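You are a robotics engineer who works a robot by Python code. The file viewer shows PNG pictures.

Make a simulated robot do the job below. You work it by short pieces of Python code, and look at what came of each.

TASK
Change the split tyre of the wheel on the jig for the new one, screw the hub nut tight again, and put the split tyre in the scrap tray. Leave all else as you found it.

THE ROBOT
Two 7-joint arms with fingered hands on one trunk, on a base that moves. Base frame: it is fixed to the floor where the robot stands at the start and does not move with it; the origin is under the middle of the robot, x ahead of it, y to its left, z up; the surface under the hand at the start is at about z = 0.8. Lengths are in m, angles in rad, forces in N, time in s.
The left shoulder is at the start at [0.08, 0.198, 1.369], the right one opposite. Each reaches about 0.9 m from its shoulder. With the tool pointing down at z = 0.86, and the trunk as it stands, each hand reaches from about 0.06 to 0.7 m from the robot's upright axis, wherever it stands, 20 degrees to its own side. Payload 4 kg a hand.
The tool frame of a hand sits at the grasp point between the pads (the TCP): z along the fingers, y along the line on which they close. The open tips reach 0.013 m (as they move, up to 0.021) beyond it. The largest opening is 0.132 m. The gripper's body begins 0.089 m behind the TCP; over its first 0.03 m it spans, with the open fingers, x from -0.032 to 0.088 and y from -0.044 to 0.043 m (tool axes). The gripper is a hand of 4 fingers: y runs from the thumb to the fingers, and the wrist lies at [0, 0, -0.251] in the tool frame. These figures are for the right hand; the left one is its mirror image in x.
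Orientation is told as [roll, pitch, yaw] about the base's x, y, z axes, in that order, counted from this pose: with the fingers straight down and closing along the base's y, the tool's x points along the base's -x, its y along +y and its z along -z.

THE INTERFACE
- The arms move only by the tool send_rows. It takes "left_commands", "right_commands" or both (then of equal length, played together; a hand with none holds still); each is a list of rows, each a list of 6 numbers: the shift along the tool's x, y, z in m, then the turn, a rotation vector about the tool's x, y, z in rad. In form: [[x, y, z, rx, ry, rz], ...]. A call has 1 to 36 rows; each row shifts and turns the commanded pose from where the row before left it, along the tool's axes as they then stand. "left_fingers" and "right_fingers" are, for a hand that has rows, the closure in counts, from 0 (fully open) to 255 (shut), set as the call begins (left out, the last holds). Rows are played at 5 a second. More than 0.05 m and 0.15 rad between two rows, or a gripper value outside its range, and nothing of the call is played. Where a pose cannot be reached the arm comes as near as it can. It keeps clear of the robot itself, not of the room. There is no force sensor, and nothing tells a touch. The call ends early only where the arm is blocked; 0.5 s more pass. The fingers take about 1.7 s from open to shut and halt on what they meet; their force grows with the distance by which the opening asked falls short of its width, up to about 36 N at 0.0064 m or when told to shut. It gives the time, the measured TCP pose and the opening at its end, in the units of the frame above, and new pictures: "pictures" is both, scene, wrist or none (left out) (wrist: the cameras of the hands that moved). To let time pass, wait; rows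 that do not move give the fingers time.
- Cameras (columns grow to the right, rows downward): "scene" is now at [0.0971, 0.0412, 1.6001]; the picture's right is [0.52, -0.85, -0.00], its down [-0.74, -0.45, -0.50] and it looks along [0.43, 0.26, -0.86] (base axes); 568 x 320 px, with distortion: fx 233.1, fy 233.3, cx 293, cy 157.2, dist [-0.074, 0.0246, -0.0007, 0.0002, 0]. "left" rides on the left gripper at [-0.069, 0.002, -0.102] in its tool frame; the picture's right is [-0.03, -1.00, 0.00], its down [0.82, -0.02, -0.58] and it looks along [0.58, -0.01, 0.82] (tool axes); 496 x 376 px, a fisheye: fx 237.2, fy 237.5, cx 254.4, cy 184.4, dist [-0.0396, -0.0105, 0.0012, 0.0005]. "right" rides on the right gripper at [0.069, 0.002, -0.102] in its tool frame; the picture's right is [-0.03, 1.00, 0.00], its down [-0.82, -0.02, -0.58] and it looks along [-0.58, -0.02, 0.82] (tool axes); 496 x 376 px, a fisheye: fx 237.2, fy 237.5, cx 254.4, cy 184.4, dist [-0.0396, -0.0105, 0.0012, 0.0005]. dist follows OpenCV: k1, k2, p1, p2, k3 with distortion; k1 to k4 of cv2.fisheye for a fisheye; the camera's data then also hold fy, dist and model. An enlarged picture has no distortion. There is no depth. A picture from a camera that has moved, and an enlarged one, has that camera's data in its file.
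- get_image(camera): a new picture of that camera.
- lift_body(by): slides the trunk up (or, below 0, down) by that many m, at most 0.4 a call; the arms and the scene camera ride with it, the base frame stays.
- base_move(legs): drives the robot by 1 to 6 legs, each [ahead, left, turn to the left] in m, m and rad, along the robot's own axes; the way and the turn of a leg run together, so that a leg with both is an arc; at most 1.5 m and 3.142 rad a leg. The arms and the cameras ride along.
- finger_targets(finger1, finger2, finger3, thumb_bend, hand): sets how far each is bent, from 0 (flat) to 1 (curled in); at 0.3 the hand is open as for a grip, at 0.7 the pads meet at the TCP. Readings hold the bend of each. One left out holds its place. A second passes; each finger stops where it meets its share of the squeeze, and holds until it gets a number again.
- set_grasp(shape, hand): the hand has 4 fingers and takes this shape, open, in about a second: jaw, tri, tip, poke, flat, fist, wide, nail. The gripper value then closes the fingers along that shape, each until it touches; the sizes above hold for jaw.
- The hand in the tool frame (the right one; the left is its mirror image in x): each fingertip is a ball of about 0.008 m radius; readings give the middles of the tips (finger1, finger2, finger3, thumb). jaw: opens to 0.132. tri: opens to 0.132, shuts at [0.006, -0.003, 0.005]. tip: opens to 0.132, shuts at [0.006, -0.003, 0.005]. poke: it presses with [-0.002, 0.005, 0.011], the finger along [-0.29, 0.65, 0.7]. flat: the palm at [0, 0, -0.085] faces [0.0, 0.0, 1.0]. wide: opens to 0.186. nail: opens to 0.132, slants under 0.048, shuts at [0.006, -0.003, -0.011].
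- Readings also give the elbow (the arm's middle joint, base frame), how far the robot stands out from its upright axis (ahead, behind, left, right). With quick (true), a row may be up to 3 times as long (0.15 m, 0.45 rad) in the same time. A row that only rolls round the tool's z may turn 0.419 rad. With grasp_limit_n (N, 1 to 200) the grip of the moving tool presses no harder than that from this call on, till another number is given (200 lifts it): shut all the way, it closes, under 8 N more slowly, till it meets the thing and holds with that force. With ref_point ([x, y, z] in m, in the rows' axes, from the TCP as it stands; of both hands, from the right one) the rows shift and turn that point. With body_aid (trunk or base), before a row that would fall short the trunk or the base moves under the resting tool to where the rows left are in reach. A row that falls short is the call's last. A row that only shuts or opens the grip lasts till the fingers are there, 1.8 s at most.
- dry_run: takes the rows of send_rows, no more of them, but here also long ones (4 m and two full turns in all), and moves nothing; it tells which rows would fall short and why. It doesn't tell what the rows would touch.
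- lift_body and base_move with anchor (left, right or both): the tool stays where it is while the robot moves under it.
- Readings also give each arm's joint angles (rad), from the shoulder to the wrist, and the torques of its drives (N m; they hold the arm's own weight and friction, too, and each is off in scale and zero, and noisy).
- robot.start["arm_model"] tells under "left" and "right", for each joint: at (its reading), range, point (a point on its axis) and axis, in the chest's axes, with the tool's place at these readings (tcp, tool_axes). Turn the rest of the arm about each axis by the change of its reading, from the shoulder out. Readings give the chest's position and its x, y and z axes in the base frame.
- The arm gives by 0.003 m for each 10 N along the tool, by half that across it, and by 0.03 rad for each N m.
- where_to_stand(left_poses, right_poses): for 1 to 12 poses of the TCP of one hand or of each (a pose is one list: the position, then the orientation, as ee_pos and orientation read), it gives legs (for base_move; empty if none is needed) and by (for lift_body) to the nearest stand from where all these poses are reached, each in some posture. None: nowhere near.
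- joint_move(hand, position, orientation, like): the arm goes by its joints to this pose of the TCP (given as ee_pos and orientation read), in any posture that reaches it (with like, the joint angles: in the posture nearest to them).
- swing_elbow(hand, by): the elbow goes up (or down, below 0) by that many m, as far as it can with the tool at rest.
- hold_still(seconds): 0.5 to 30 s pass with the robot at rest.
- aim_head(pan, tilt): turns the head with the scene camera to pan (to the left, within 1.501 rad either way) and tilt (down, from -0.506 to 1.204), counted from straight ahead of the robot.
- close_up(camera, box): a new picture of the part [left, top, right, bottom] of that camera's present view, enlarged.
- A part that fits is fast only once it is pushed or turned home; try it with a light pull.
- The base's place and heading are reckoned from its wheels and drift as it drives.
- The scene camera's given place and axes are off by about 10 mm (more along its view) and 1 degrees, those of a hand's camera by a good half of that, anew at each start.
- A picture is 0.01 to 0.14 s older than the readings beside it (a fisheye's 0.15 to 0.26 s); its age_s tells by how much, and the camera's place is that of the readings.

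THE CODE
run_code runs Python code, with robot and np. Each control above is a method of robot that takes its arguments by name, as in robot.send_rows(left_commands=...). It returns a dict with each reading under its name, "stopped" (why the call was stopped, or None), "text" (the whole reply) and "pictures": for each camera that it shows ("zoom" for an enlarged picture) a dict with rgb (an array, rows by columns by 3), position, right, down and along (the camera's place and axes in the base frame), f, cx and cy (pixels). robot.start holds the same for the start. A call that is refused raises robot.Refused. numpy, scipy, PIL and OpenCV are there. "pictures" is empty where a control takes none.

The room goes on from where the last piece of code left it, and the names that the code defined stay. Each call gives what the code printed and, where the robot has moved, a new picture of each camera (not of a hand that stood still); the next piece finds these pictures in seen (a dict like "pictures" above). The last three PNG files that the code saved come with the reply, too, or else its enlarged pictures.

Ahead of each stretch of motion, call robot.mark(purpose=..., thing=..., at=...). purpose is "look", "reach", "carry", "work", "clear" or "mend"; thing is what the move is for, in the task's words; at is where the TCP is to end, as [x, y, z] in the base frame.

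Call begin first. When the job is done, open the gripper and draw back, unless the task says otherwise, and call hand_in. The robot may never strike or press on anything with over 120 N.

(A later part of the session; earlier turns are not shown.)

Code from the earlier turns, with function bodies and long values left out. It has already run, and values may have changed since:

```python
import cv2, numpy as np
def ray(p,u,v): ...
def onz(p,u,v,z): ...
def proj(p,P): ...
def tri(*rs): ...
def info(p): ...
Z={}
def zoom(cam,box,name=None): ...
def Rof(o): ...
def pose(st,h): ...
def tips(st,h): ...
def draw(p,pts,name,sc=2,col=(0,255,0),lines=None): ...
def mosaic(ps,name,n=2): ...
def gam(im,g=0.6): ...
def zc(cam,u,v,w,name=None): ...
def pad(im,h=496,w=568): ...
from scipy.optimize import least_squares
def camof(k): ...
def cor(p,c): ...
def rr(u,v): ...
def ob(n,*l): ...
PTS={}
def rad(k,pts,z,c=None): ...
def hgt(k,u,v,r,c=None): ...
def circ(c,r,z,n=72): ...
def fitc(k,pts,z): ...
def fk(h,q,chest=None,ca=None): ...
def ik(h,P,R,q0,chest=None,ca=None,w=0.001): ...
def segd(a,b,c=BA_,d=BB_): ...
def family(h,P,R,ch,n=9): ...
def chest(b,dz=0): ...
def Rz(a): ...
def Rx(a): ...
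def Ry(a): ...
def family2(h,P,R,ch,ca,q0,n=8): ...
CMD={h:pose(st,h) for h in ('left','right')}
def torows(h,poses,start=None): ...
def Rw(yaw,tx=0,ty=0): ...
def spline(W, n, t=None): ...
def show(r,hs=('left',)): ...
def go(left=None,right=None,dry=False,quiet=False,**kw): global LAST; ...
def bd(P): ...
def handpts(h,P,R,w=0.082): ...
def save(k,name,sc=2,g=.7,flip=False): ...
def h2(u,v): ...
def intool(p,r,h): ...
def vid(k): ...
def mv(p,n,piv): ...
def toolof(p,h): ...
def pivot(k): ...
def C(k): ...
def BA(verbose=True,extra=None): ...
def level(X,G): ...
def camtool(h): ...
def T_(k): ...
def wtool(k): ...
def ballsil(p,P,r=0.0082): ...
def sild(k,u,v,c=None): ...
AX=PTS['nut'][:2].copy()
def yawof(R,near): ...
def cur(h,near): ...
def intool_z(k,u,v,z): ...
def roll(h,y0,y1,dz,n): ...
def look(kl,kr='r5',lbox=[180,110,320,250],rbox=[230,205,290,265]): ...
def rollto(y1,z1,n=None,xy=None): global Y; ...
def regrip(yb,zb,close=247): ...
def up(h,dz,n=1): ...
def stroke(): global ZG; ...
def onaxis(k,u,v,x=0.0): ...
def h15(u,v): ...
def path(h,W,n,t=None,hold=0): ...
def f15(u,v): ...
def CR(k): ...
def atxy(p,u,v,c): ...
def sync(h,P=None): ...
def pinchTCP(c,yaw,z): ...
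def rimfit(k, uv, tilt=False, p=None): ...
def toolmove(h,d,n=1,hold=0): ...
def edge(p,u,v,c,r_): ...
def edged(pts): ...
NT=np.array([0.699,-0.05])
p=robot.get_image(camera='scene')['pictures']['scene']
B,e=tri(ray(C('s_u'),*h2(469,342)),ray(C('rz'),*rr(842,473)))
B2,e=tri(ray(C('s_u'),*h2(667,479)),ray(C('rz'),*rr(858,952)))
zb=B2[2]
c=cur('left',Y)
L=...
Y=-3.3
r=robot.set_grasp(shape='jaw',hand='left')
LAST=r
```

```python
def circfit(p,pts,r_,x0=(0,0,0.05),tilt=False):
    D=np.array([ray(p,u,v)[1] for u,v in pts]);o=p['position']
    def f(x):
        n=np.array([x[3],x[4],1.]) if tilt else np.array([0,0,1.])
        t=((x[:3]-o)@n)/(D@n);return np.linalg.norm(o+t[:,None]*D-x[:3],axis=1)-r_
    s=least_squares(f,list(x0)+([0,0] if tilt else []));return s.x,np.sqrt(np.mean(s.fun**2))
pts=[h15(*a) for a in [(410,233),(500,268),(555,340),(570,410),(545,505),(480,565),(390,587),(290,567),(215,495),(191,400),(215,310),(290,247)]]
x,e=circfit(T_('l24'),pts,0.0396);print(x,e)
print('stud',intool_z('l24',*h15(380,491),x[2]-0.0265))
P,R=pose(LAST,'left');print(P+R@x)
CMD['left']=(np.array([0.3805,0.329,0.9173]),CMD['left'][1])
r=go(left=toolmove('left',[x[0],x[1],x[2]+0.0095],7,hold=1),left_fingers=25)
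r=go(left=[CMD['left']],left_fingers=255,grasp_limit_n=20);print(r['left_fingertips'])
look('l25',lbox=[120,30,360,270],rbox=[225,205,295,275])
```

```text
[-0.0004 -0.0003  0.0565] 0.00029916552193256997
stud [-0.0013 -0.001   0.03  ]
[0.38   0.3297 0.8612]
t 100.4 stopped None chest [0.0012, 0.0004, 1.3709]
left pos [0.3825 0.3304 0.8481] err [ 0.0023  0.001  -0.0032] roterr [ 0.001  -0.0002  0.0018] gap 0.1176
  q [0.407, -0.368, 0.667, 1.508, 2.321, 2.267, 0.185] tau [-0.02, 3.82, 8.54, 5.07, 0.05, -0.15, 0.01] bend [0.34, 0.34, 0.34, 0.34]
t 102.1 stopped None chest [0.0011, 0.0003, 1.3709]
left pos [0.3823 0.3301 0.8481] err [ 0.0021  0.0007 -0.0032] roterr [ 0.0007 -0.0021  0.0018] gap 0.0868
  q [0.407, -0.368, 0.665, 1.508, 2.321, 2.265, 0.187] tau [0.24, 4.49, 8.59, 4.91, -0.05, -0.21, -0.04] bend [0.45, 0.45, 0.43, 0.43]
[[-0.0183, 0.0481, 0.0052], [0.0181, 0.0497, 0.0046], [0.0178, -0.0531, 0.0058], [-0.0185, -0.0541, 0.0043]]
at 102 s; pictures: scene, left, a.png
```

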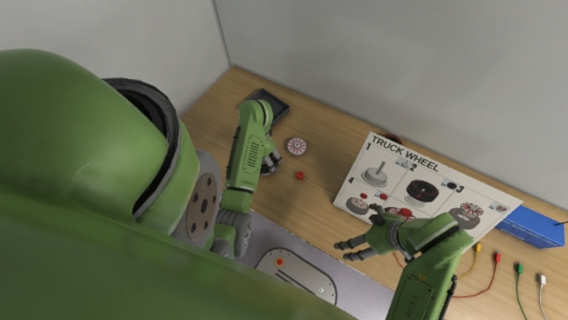

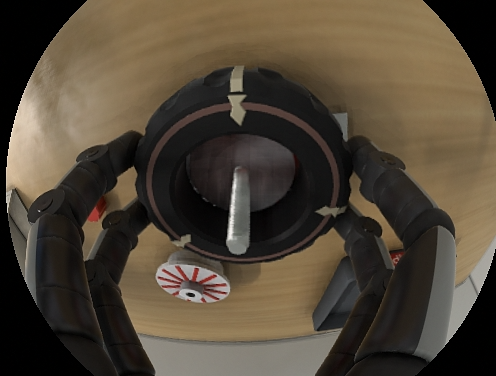

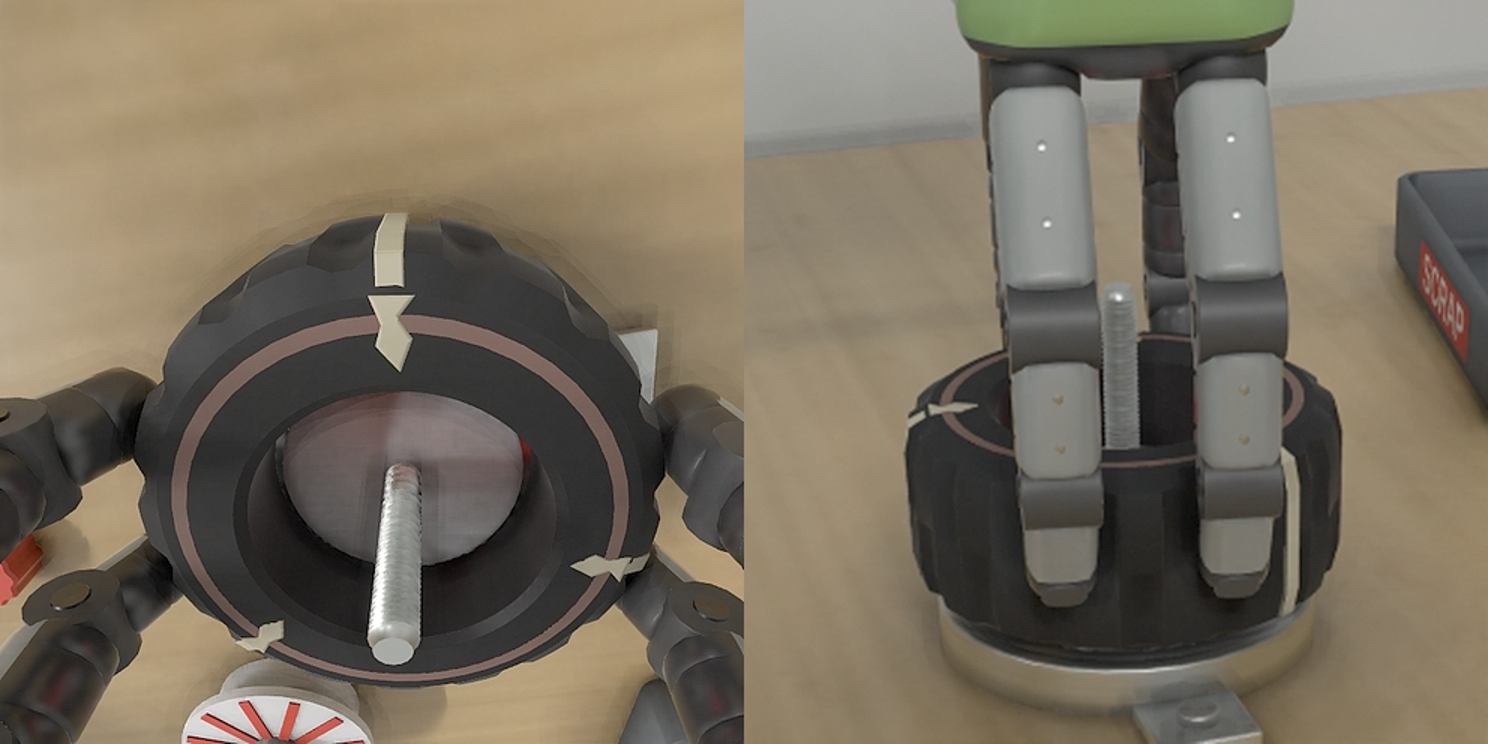

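```python
pts=[h15(*a) for a in [(430,326),(540,368),(605,450),(621,520),(590,610),(500,665),(400,678),(290,658),(205,580),(180,490),(215,390),(300,336)]]
x,e=circfit(T_('l25'),pts,0.0396,(0,0,-0.01));print('tyre in tool',x,e);OLD_IN=x.copy()
zoom('scene',[238,84,298,134],'s_tray2')
TC=np.array([PTS['trayNR'],PTS['trayFR'],PTS['trayFL'],PTS['trayNR']+PTS['trayFL']-PTS['trayFR']]);print(TC,TC.mean(0))
zoom('right',[180,205,250,265],'r_tray2')
draw(dict(C('r_tray2'),rgb=gam(Z['r_tray2']['rgb'])),None,'a.png',lines=[np.vstack([TC,TC[:1]])])
TR_=TC.mean(0)[:2]
CMD['left']=(np.array([0.3823,0.3298,0.8483]),CMD['left'][1])
c=cur('left',Y)
LT=path('left',[c,[c[0],c[1],0.885,Y],[c[0]+0.002,c[1]+0.001,0.928,Y],[0.47,0.39,0.925,Y],[TR_[0]-0.012,TR_[1]-0.008,0.89,Y],[*TR_,0.868,Y]],18,t=[0,4,7.5,11.5,16,18])
go(left=LT+spline([[*TR_,0.868,Y],[*TR_,0.833,Y]],3),dry=True);
```

```text
tyre in tool [-0.002  -0.0018 -0.0124] 0.0007397563432419439
[[0.5159 0.4072 0.8323]
 [0.6537 0.3885 0.8304]
 [0.6816 0.5482 0.8261]
 [0.5437 0.567  0.8279]] [0.5987 0.4777 0.8292]
left_commands 21 max step 0.038702193510105835 4.413091603059061e-16
left hand would fall short: row 21 (row 21: the arm is stretched; short by 0.01 m and 0.0 rad; the last pose is in reach with the trunk moved by -0.05 m; with body_aid the robot looks for a place from which the rows are in reach)
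left fingertips at the last pose, as now bent (base frame): [[0.573, 0.431, 0.829], [0.609, 0.424, 0.829], [0.625, 0.526, 0.83], [0.589, 0.533, 0.829]]
at 102 s; pictures: scene, a.png
```

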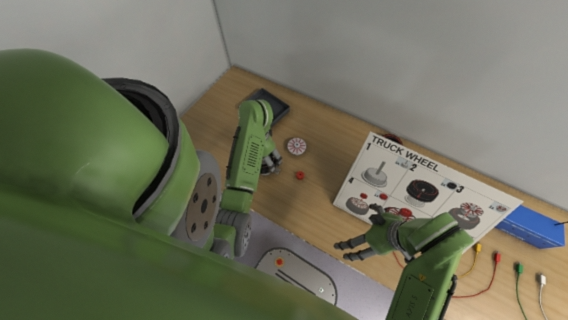

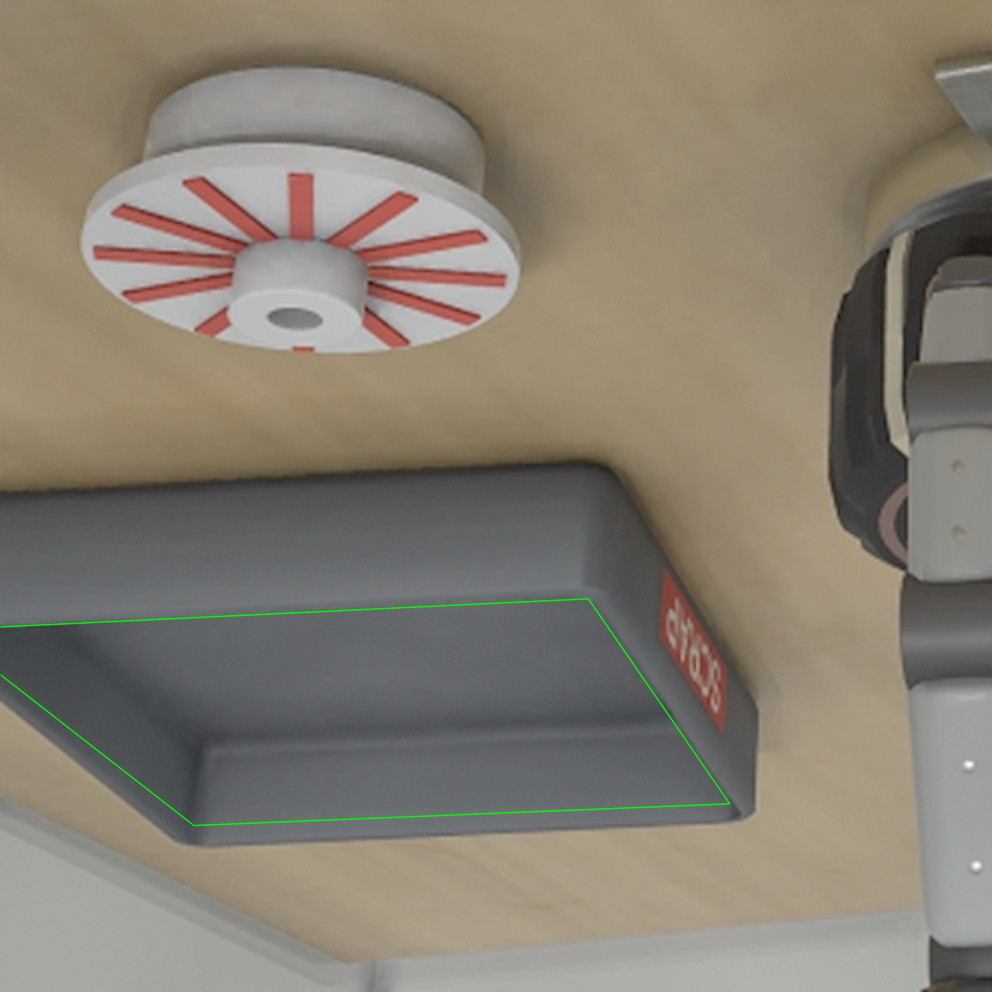

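```python
TR_=np.array([0.594,0.479])
robot.mark(purpose='carry',thing='split tyre',at=[0.594,0.479,0.834])
r=go(left=path('left',[c,[c[0],c[1],0.875,Y]],4));
look('l26',lbox=[120,30,360,270],rbox=[225,205,295,275])
```

```text
t 103.3 stopped None chest [0.0011, 0.0003, 1.3709]
left pos [0.3843 0.327  0.8756] err [ 0.002  -0.0028  0.0006] roterr [ 0.0026 -0.0024  0.0018] gap 0.0852
  q [0.403, -0.4, 0.754, 1.522, 2.239, 2.386, 0.108] tau [0.43, 3.78, 8.88, 4.85, -0.05, 0.08, -0.06] bend [0.45, 0.45, 0.43, 0.44]
at 103 s; pictures: scene, left, a.png
```

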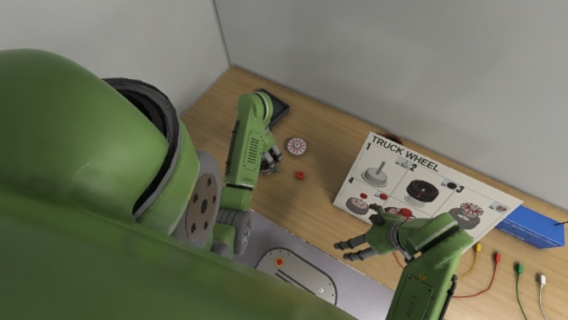

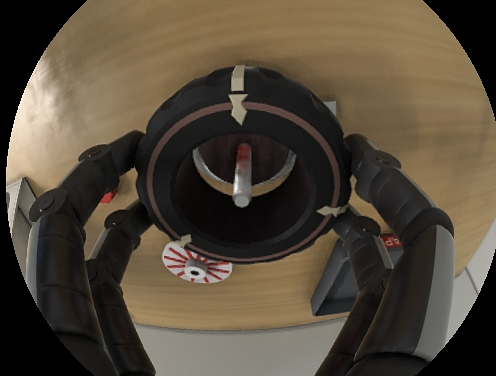

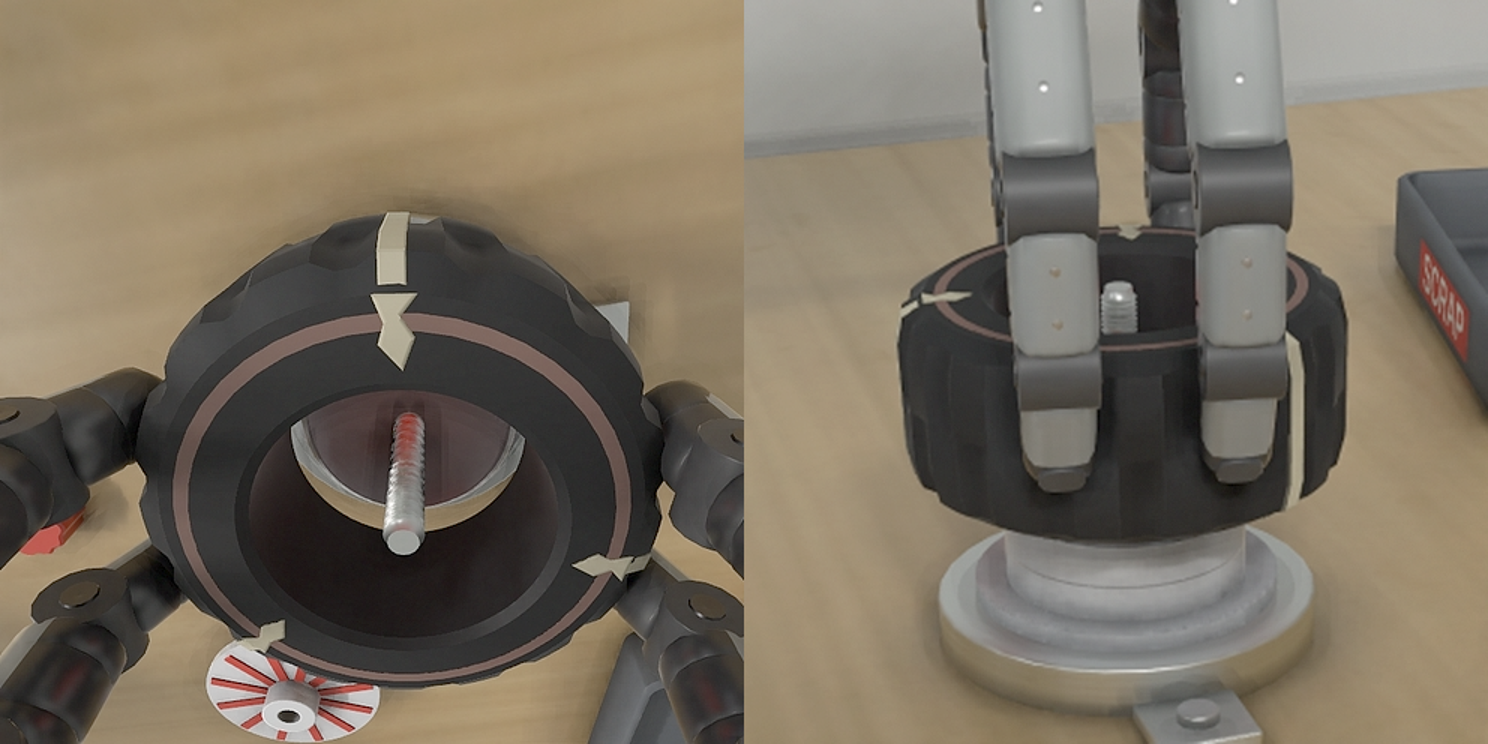

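```python
c=cur('left',Y)
LT=path('left',[c,[c[0]+0.002,c[1]+0.001,0.93,Y],[0.47,0.39,0.927,Y],[TR_[0]-0.012,TR_[1]-0.008,0.89,Y],[*TR_,0.872,Y]],15,t=[0,4,8,12.5,14.5],hold=1)
r=go(left=LT)
look('l27',lbox=[70,0,420,350],rbox=[160,200,250,290])
```

```text
t 107.7 stopped None chest [0.0022, 0.0018, 1.371]
left pos [0.5951 0.4789 0.8744] err [ 0.0011 -0.0001  0.0024] roterr [ 0.0026 -0.0024  0.0018] gap 0.0848
  q [0.499, 0.855, 0.08, 0.548, 2.585, 1.784, 0.358] tau [0.33, 13.48, 10.33, 4.44, 0.08, -0.11, 0.0] bend [0.45, 0.45, 0.43, 0.44]
at 108 s; pictures: scene, left, a.png
```

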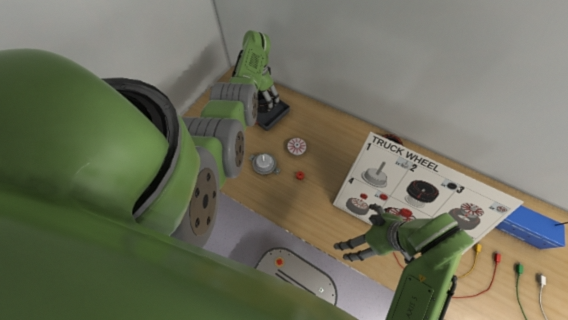

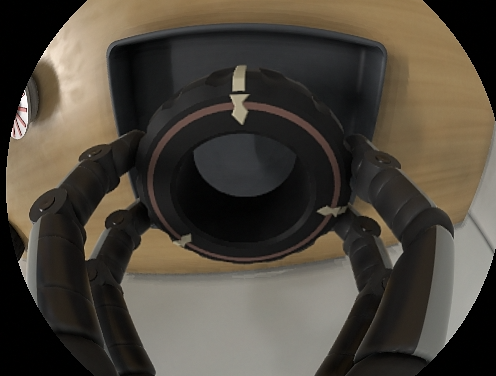

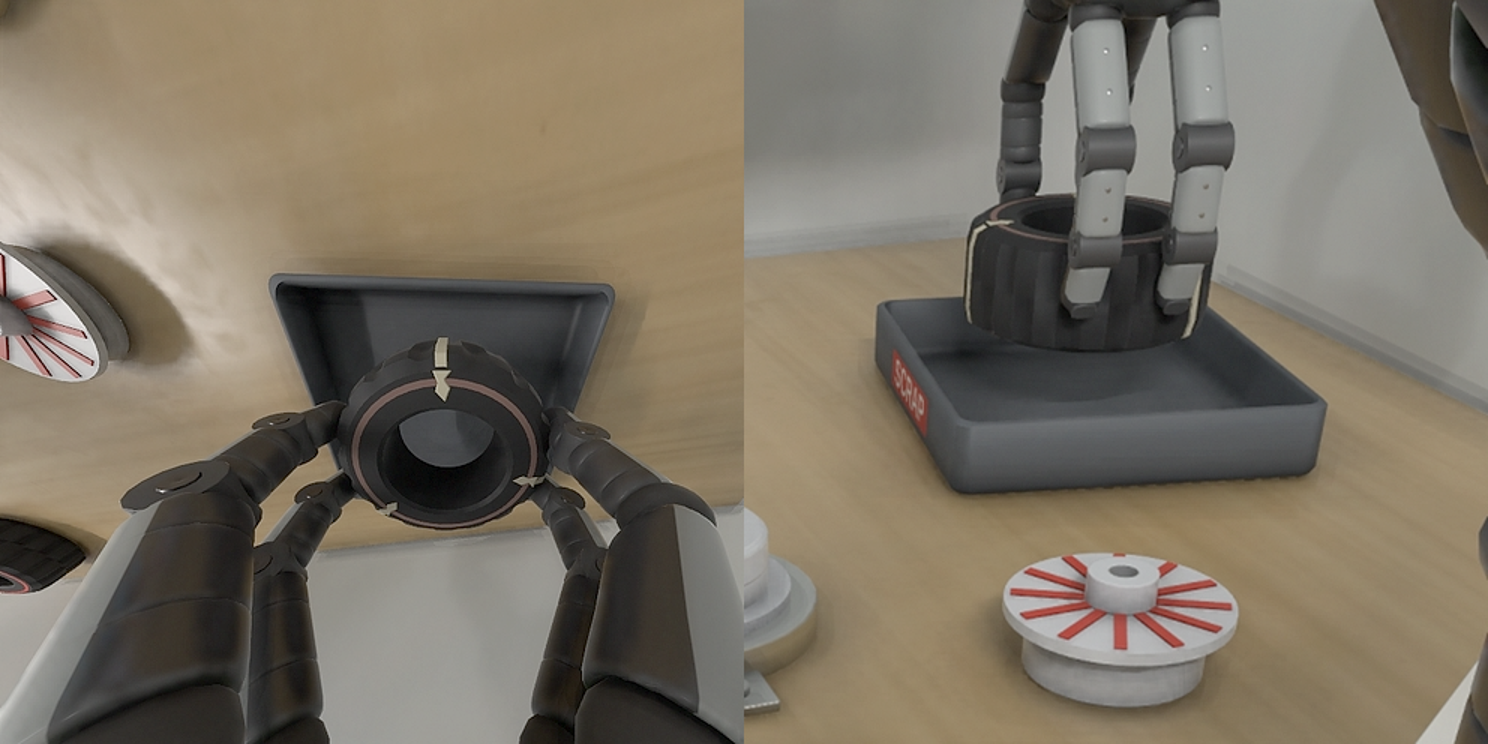

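```python
print([intool_z('l27',*h15(*a),0.042) for a in [(280,282),(609,290)]])
zoom('right',[230,205,290,265],'r_jig');save('r_jig','b.png',flip=True)
zoom('scene',[245,130,315,190],'s_jig');save('s_jig','c.png')
STJ=LAST
r=robot.lift_body(by=-0.038);LAST=r
CMD['left']=(CMD['left'][0]+[0,0,-0.038],CMD['left'][1]);show(r)
look('l28',lbox=[70,0,420,350],rbox=[160,190,250,280])
```

```text
[array([-0.07  ,  0.0769,  0.042 ]), array([-0.072 , -0.0785,  0.042 ])]
t 108.8 stopped None chest [0.001, 0.0007, 1.3322]
left pos [0.5944 0.4798 0.8361] err [0.0004 0.0008 0.0021] roterr [ 0.001  -0.0002  0.0018] gap 0.0849
  q [0.499, 0.855, 0.08, 0.546, 2.587, 1.782, 0.358] tau [0.38, 13.43, 10.47, 4.58, 0.1, -0.08, 0.05] bend [0.45, 0.45, 0.43, 0.44]
at 109 s; pictures: scene, right, left, b.png, c.png, a.png
```

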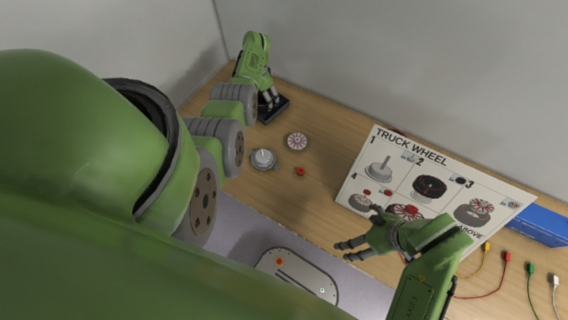

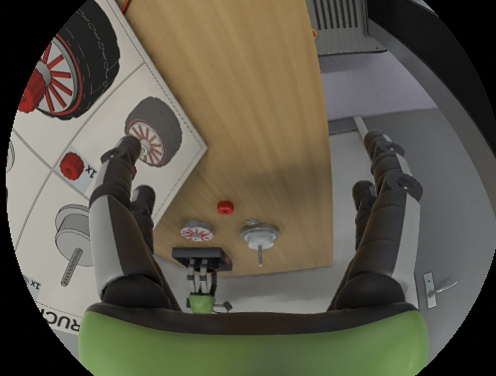

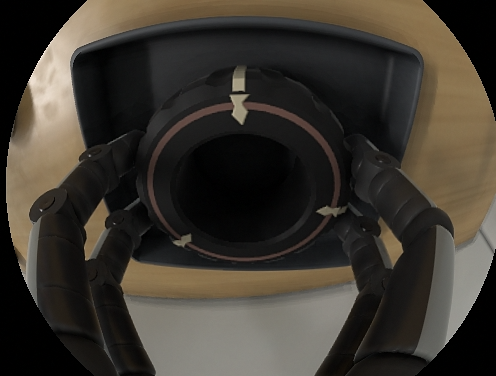

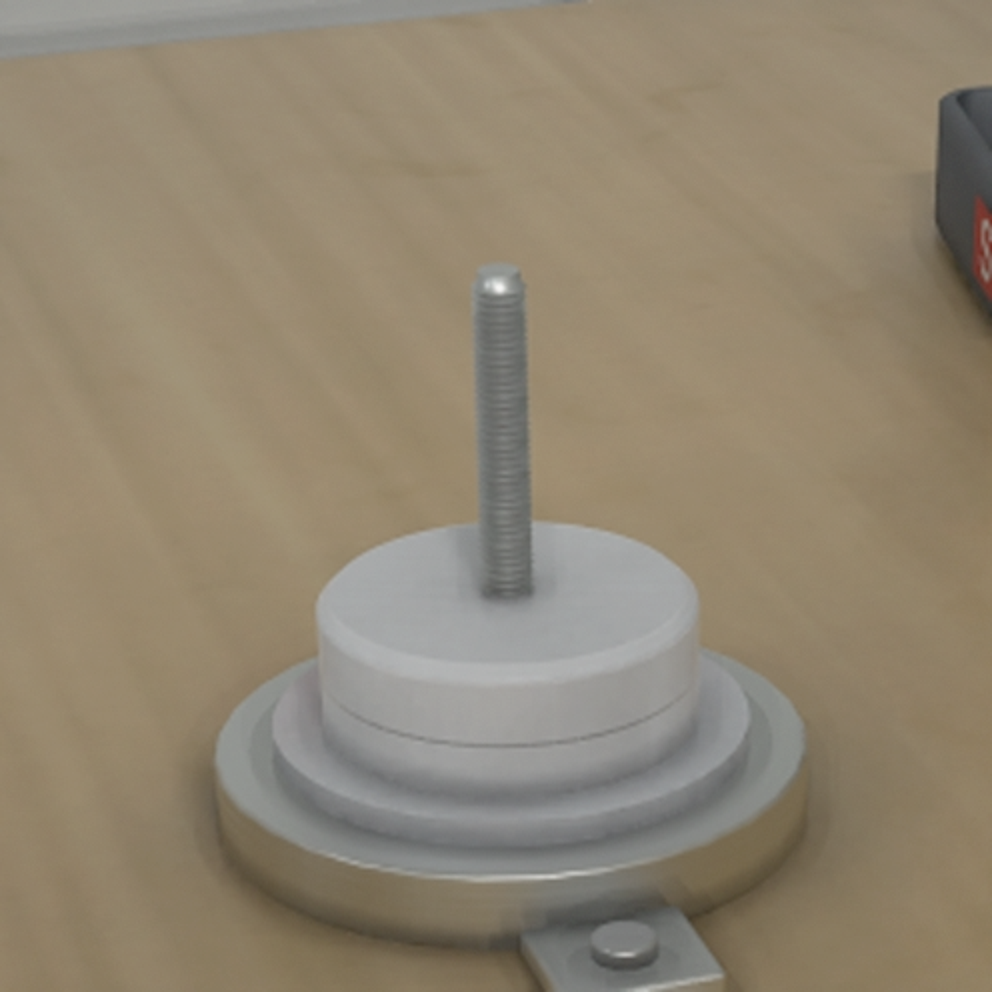

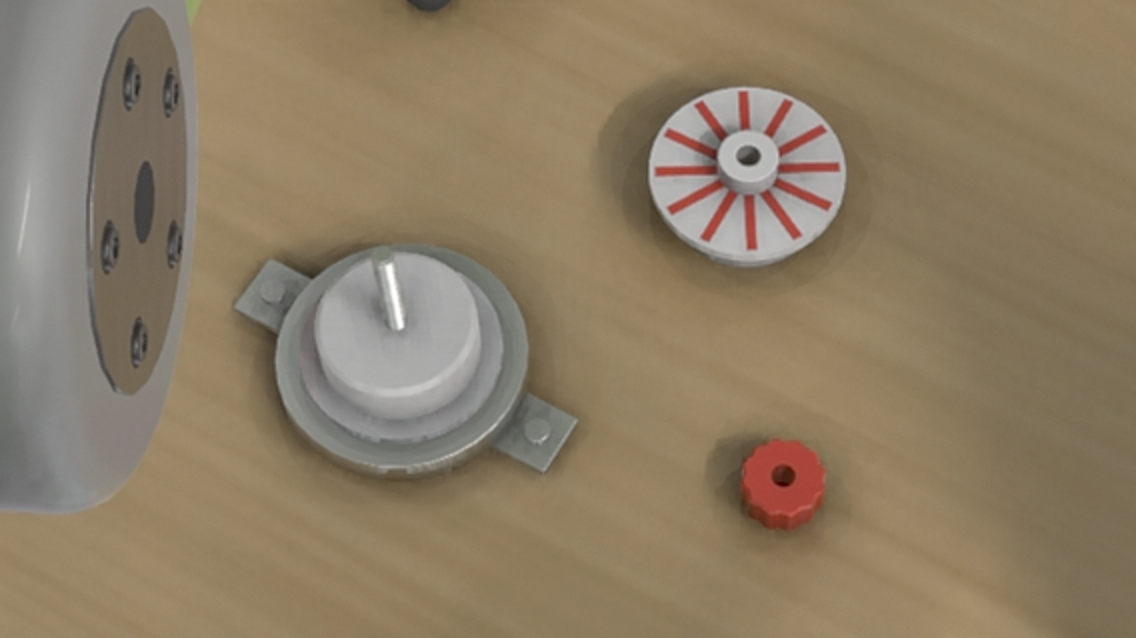

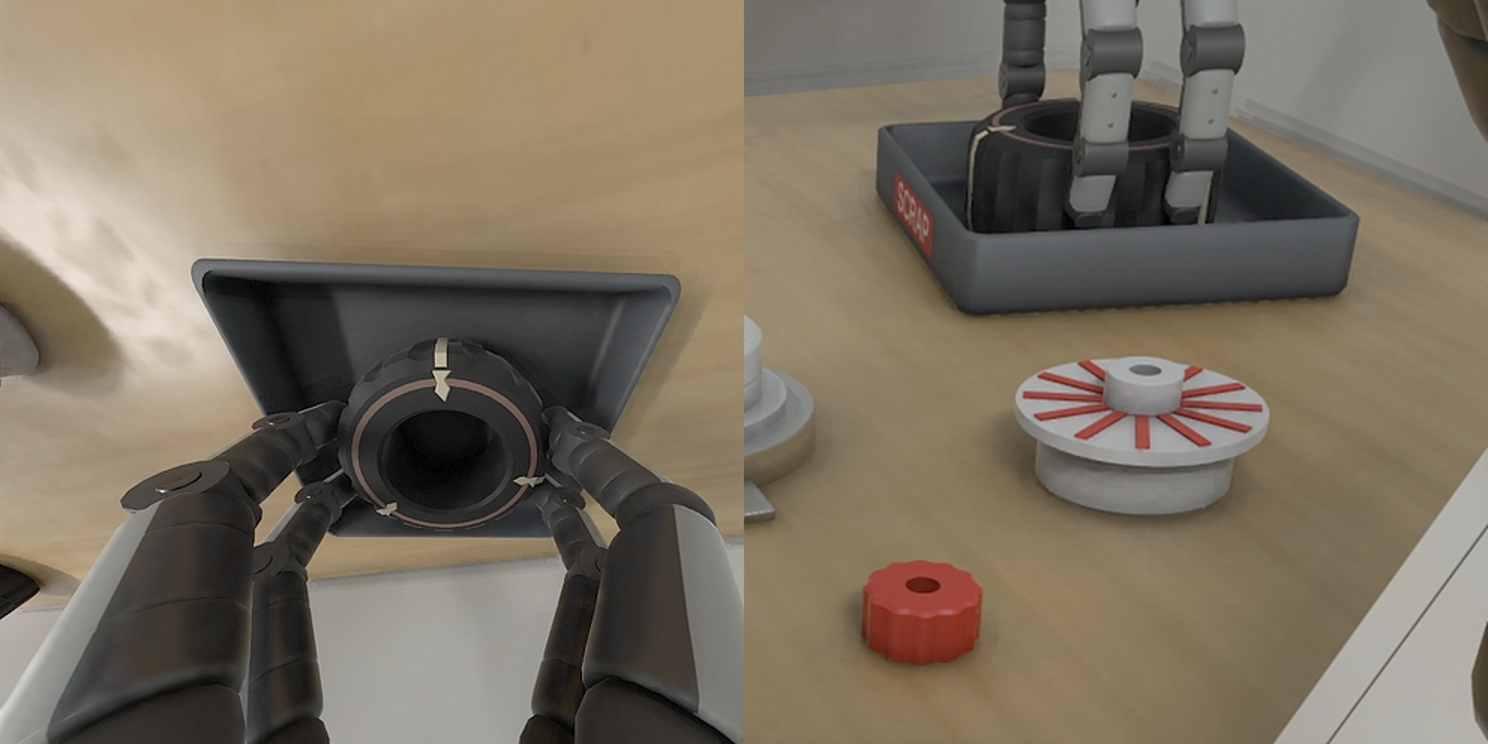

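```python
r=go(left=up('left',-0.0035,2)+up('left',-0.0035,1))
robot.mark(purpose='clear',thing='split tyre',at=[0.43,0.33,0.95])
r=go(left=[CMD['left']],left_fingers=46);print(r['left_fingertips'])
look('l28',lbox=[70,0,420,350],rbox=[160,190,250,280])
```

```text
t 109.9 stopped None chest [0.0019, -0.0009, 1.3328]
left pos [0.5949 0.4801 0.8356] err [0.0009 0.0011 0.0051] roterr [ 0.0046 -0.0028  0.0018] gap 0.0849
  q [0.499, 0.867, 0.068, 0.538, 2.592, 1.766, 0.367] tau [0.12, 10.85, 8.98, 3.45, 0.09, -0.21, -0.08] bend [0.45, 0.45, 0.43, 0.44]
t 111.3 stopped None chest [0.0038, 0.0007, 1.3327]
left pos [0.5944 0.479  0.8328] err [0.0004 0.     0.0023] roterr [ 0.0007 -0.0021  0.0018] gap 0.1085
  q [0.501, 0.866, 0.066, 0.536, 2.595, 1.763, 0.367] tau [0.14, 13.05, 10.1, 4.39, 0.04, -0.03, -0.05] bend [0.37, 0.37, 0.37, 0.37]
[[-0.0182, 0.062, 0.005], [0.0175, 0.0624, 0.0053], [0.0176, -0.0631, 0.0045], [-0.0183, -0.0617, 0.0053]]
at 111 s; pictures: scene, left, a.png
```

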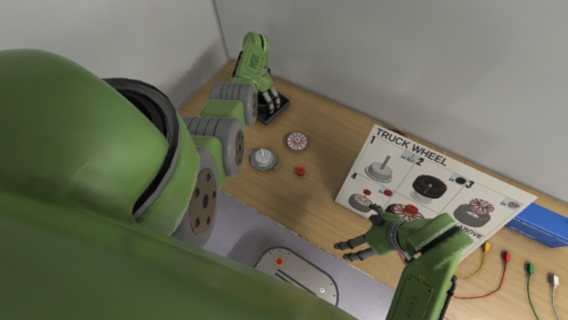

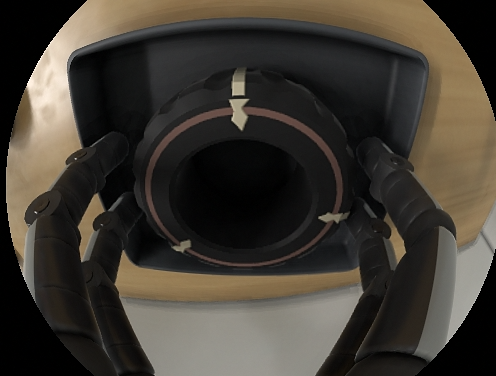

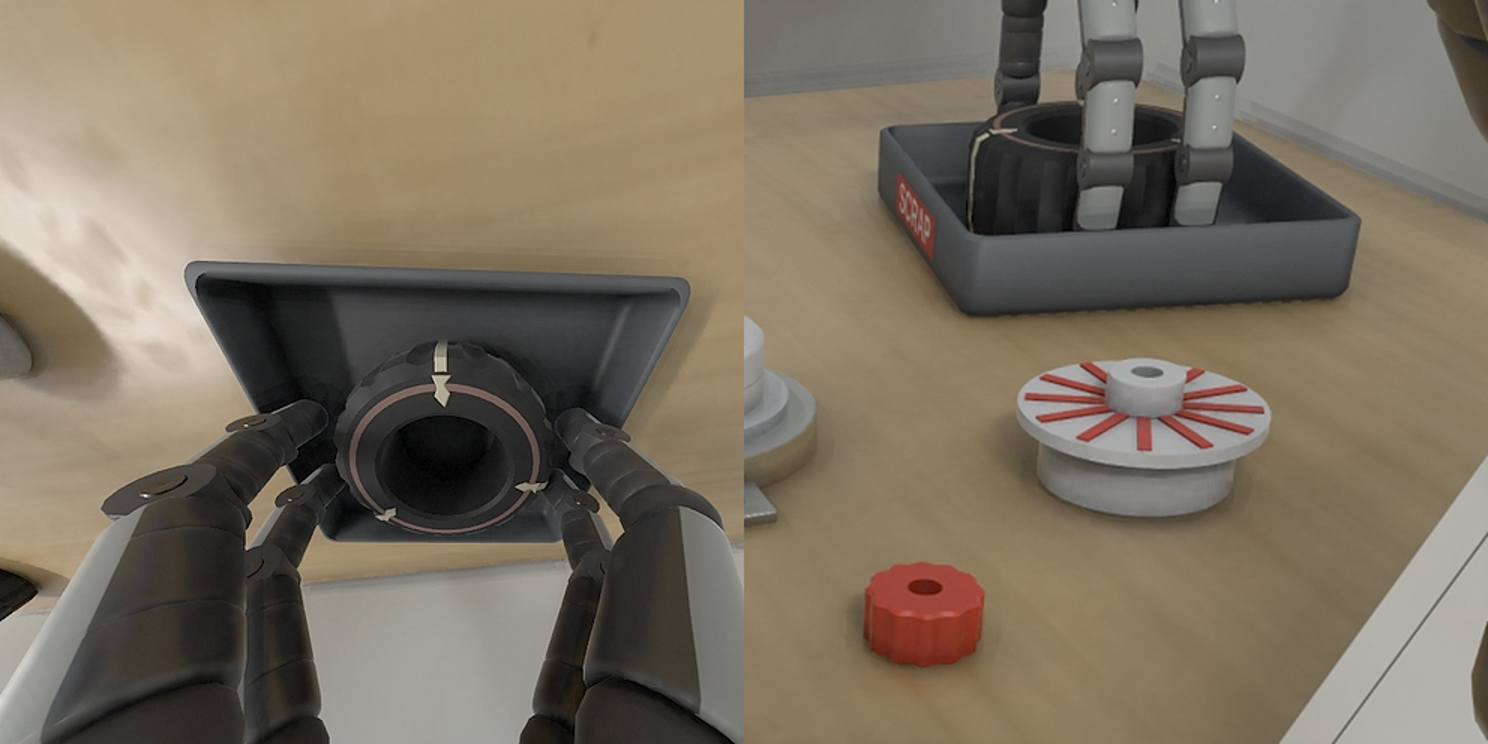

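```python
def standfor(dirdeg,dist,th):
    sh=NT+dist*np.array([-np.cos(np.radians(dirdeg)),np.sin(np.radians(dirdeg))])
    return np.r_[sh-Rz(th)[:2,:2]@[0.079,0.196],th]
for dirdeg,dist,th,dz in [(46,0.565,-0.8,0.015),(49,0.565,-0.8,0.015),(51,0.565,-0.7,0.015),(49,0.55,-0.7,0.04),(46,0.545,-0.8,0.05),(52,0.585,-0.7,-0.02)]:
    b=standfor(dirdeg,dist,th);ch,ca=chest(b,dz)
    col=b[0]+(Rz(th)[:2,:2]@[-0.067,0.15])[0];front=b[0]+0.1+0.125*(np.cos(th)+abs(np.sin(th)))
    print(dirdeg,dist,dz,np.round(b,3),'column x',round(col,3),'front',round(front,3))
    for z in (0.831,0.87,0.91):
        F=family2('left',np.r_[NT,z],Rw(-3.3),ch,ca,np.array([0,.8,.1,.6,2.5,1.9,1.7]),n=6)
        print('    ',z,[(round(float(q[2]),1),round(float(edged(fk('left',q,ch,ca)[2])),3)) for q in F],np.round(F[0],2) if F else '')
```

```text
46 0.565 0.015 [ 0.111  0.277 -0.8  ] column x 0.172 front 0.388
     0.831 [(-0.4, 0.079), (-0.0, 0.078)] [-0.    1.05 -0.43  0.74  2.66  1.62  1.73]
     0.87 [(-0.4, 0.083), (-0.0, 0.082), (0.4, 0.096)] [-0.    0.98 -0.43  1.    2.54  1.88  1.62]
     0.91 [(-0.4, 0.093), (-0.0, 0.092), (0.4, 0.104)] [-0.    0.97 -0.43  1.15  2.43  2.08  1.51]
49 0.565 0.015 [ 0.133  0.297 -0.8  ] column x 0.194 front 0.409
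     0.831 [(-0.4, 0.086), (-0.0, 0.085)] [-0.06  1.05 -0.43  0.74  2.66  1.62  1.78]
     0.87 [(-0.4, 0.09), (-0.0, 0.089), (0.4, 0.101)] [-0.06  0.98 -0.43  1.    2.54  1.88  1.67]
     0.91 [(-0.4, 0.099), (-0.0, 0.099), (0.4, 0.11)] [-0.06  0.97 -0.43  1.15  2.43  2.08  1.56]
51 0.565 0.015 [ 0.157  0.29  -0.7  ] column x 0.202 front 0.433
     0.831 [(-0.4, 0.091), (-0.0, 0.09)] [-0.19  1.05 -0.43  0.74  2.66  1.62  1.82]
     0.87 [(-0.4, 0.094), (-0.0, 0.094), (0.4, 0.106)] [-0.19  0.98 -0.43  1.    2.54  1.88  1.71]
     0.91 [(-0.4, 0.104), (-0.0, 0.104), (0.4, 0.114)] [-0.19  0.97 -0.43  1.15  2.43  2.08  1.6 ]
49 0.55 0.04 [ 0.151  0.266 -0.7  ] column x 0.197 front 0.428
     0.831 [(-0.4, 0.09), (-0.0, 0.089)] [-0.16  0.99 -0.43  0.76  2.68  1.57  1.8 ]
     0.87 [(-0.4, 0.094), (-0.0, 0.093), (0.4, 0.105)] [-0.16  0.92 -0.43  1.02  2.57  1.83  1.69]
     0.91 [(-0.4, 0.104), (-0.0, 0.103), (0.4, 0.113), (0.8, 0.145)] [-0.16  0.9  -0.43  1.19  2.46  2.04  1.59]
46 0.545 0.05 [ 0.125  0.262 -0.8  ] column x 0.186 front 0.402
     0.831 [(-0.4, 0.087), (-0.0, 0.086)] [-0.    0.99 -0.43  0.74  2.69  1.54  1.76]
     0.87 [(-0.4, 0.09), (-0.0, 0.089), (0.4, 0.103)] [-0.    0.91 -0.43  1.02  2.58  1.8   1.65]
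     0.91 [(-0.4, 0.1), (-0.0, 0.1), (0.4, 0.111), (0.8, 0.143)] [-0.    0.88 -0.43  1.19  2.47  2.01  1.55]
52 0.585 -0.02 [ 0.152  0.312 -0.7  ] column x 0.198 front 0.428
     0.831 [(-0.4, 0.09), (-0.0, 0.089)] [-0.21  1.14 -0.43  0.69  2.64  1.67  1.82]
     0.87 [(-0.4, 0.093), (-0.0, 0.093), (0.4, 0.105)] [-0.21  1.07 -0.43  0.94  2.52  1.92  1.7 ]
     0.91 [(-0.4, 0.102), (-0.0, 0.102), (0.4, 0.113)] [-0.21  1.07 -0.43  1.09  2.41  2.13  1.59]
at 111 s; pictures: none, as the robot has not moved
```

```python
r=robot.lift_body(by=0.065);LAST=r
CMD['left']=(CMD['left'][0]+[0,0,0.065+0.002],CMD['left'][1]);show(r)
c=cur('left',Y)
r=go(left=path('left',[c,[0.52,0.40,0.935,Y+0.3],[0.43,0.29,0.945,Y+0.72]],9),left_fingers=20);Y+=0.72
BB=standfor(47,0.556,-0.75);print(BB)
def legto(dx,dy,th):
    M=np.array([[np.sin(th),-(1-np.cos(th))],[1-np.cos(th),np.sin(th)]])/th if abs(th)>1e-6 else np.eye(2)
    a=np.linalg.solve(M,[dx,dy]);return [float(a[0]),float(a[1]),float(th)]
b0=np.array(LAST['robot x, y, heading']);B_A=b0.copy()
d=Rz(-b0[2])[:2,:2]@(np.array([0.03,BB[1]])-b0[:2])
leg=legto(d[0],d[1],BB[2]-b0[2]);print(leg)
robot.mark(purpose='reach',thing='new tyre',at=[0.699,-0.05,0.831])
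r=robot.base_move(legs=[leg]);LAST=r;print(r['text'])
```

```text
t 112.7 stopped None chest [0.0023, 0.002, 1.3942]
left pos [0.5951 0.48   0.8973] err [ 0.0011  0.001  -0.0002] roterr [ 0.001  -0.0002  0.0018] gap 0.1089
  q [0.501, 0.841, 0.119, 0.511, 2.592, 1.77, 0.363] tau [0.25, 12.65, 10.98, 4.72, -0.06, 0.09, -0.13] bend [0.37, 0.37, 0.37, 0.37]
t 115.6 stopped None chest [0.0019, -0.0001, 1.3945]
left pos [0.4288 0.2868 0.9478] err [-0.0012 -0.0032  0.0028] roterr [ 0.0025  0.0016 -0.    ] gap 0.1207
  q [0.251, -0.305, 0.841, 1.452, 2.046, 2.634, 0.787] tau [1.12, 5.07, 8.89, 4.7, 0.1, -0.12, 0.0] bend [0.33, 0.33, 0.33, 0.34]
[ 0.1284  0.2671 -0.75  ]
[-0.06896752777921576, 0.2649503744689709, -0.753]
time: 118.5
left_ee_pos: [0.5413, 0.1898, 0.9469]
left_orientation: [-0.002, 0.001, 2.969]
left_finger_gap: 0.1207
left_shape: jaw
left_bend: [0.33, 0.33, 0.33, 0.34]
left_fingertips: [[-0.0169, 0.0689, 0.0053], [0.0181, 0.0691, 0.0048], [0.0177, -0.0686, 0.0051], [-0.0179, -0.0691, 0.0051]]
left_joint angles: [0.253, -0.305, 0.836, 1.454, 2.049, 2.63, 0.789]
left_joint torques: [0.14, 5.31, 9.12, 4.75, 0.09, -0.01, -0.03]
left_elbow: [0.2804, 0.3257, 1.1099]
right_ee_pos: [0.2062, 0.0209, 1.0001]
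right_orientation: [0.001, -0.348, 0.593]
right_finger_gap: 0.1318
right_shape: jaw
right_bend: [0.3, 0.3, 0.3, 0.3]
right_fingertips: [[0.0183, 0.0743, 0.0049], [-0.0186, 0.0736, 0.0056], [-0.0178, -0.0737, 0.0048], [0.0185, -0.0739, 0.0049]]
right_joint angles: [-0.267, -0.688, 0.663, 2.19, 2.424, 2.58, -0.379]
right_joint torques: [0.67, 1.23, 8.42, 4.6, 0.08, 0.05, 0.01]
right_elbow: [-0.1113, 0.0982, 1.0967]
trunk travel left (down, up): [-0.804, 0.036]
robot x, y, heading: [0.0324, 0.261, -0.732]
stands out: [0.495, 0.275, 0.372, 0.291]
chest position: [0.0302, 0.2627, 1.3953]
chest axes: [[0.7426, -0.6697, -0.0007], [0.6697, 0.7426, -0.001], [0.0012, 0.0003, 1.0]]
head pan, tilt: [0.552, 1.042]
at 118 s; pictures: scene, right, left
```

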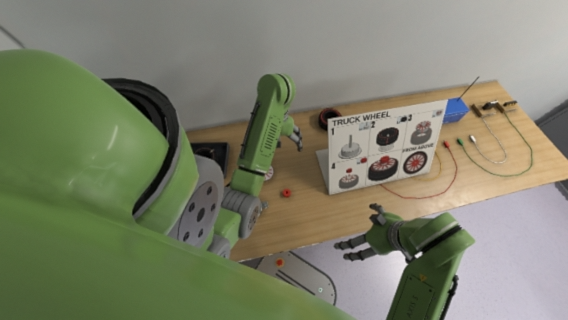

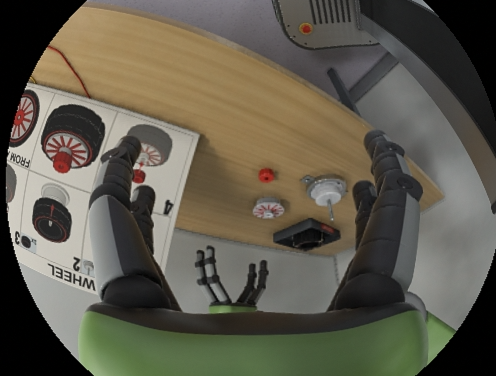

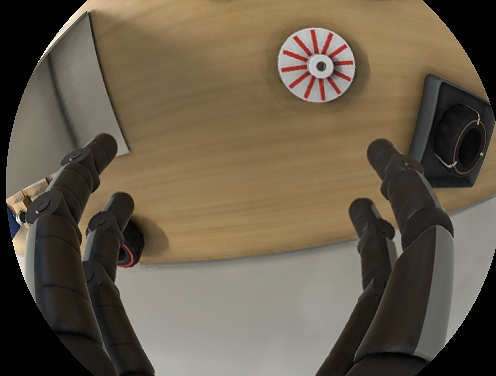

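```python
Z['rB']=seen['right'];Z['sB']=seen['scene'];Z['lB']=seen['left']
print('leg foot',onz(C('rB'),331,70,0),'leg up',onz(C('rB'),355,110,0.4))
print('seen under at z=.26',[onz(C('rB'),u,v,0.26)[:2] for u,v in [(150,13),(230,42),(290,72),(340,100)]])
print('edge',[onz(C('rB'),u,v,0.802)[:2] for u,v in [(150,17),(230,46),(290,76),(440,192)]])
zoom('right',[200,0,400,140],'rz');save('rz','a.png',flip=True,g=.6)
zoom('scene',[255,95,395,215],'sB1');save('sB1','b.png')
zoom('right',[235,150,355,250],'rB1');save('rB1','c.png',flip=True)
```

```text
leg foot [0.3553 0.6061 0.    ] leg up [0.3304 0.567  0.4   ]
seen under at z=.26 [array([ 0.4275, -0.2504]), array([0.4178, 0.0699]), array([0.4066, 0.3277]), array([0.3818, 0.5908])]
edge [array([ 0.2274, -0.1056]), array([0.2238, 0.0031]), array([0.2202, 0.0911]), array([0.1966, 0.6904])]
at 118 s; pictures: a.png, b.png, c.png
```

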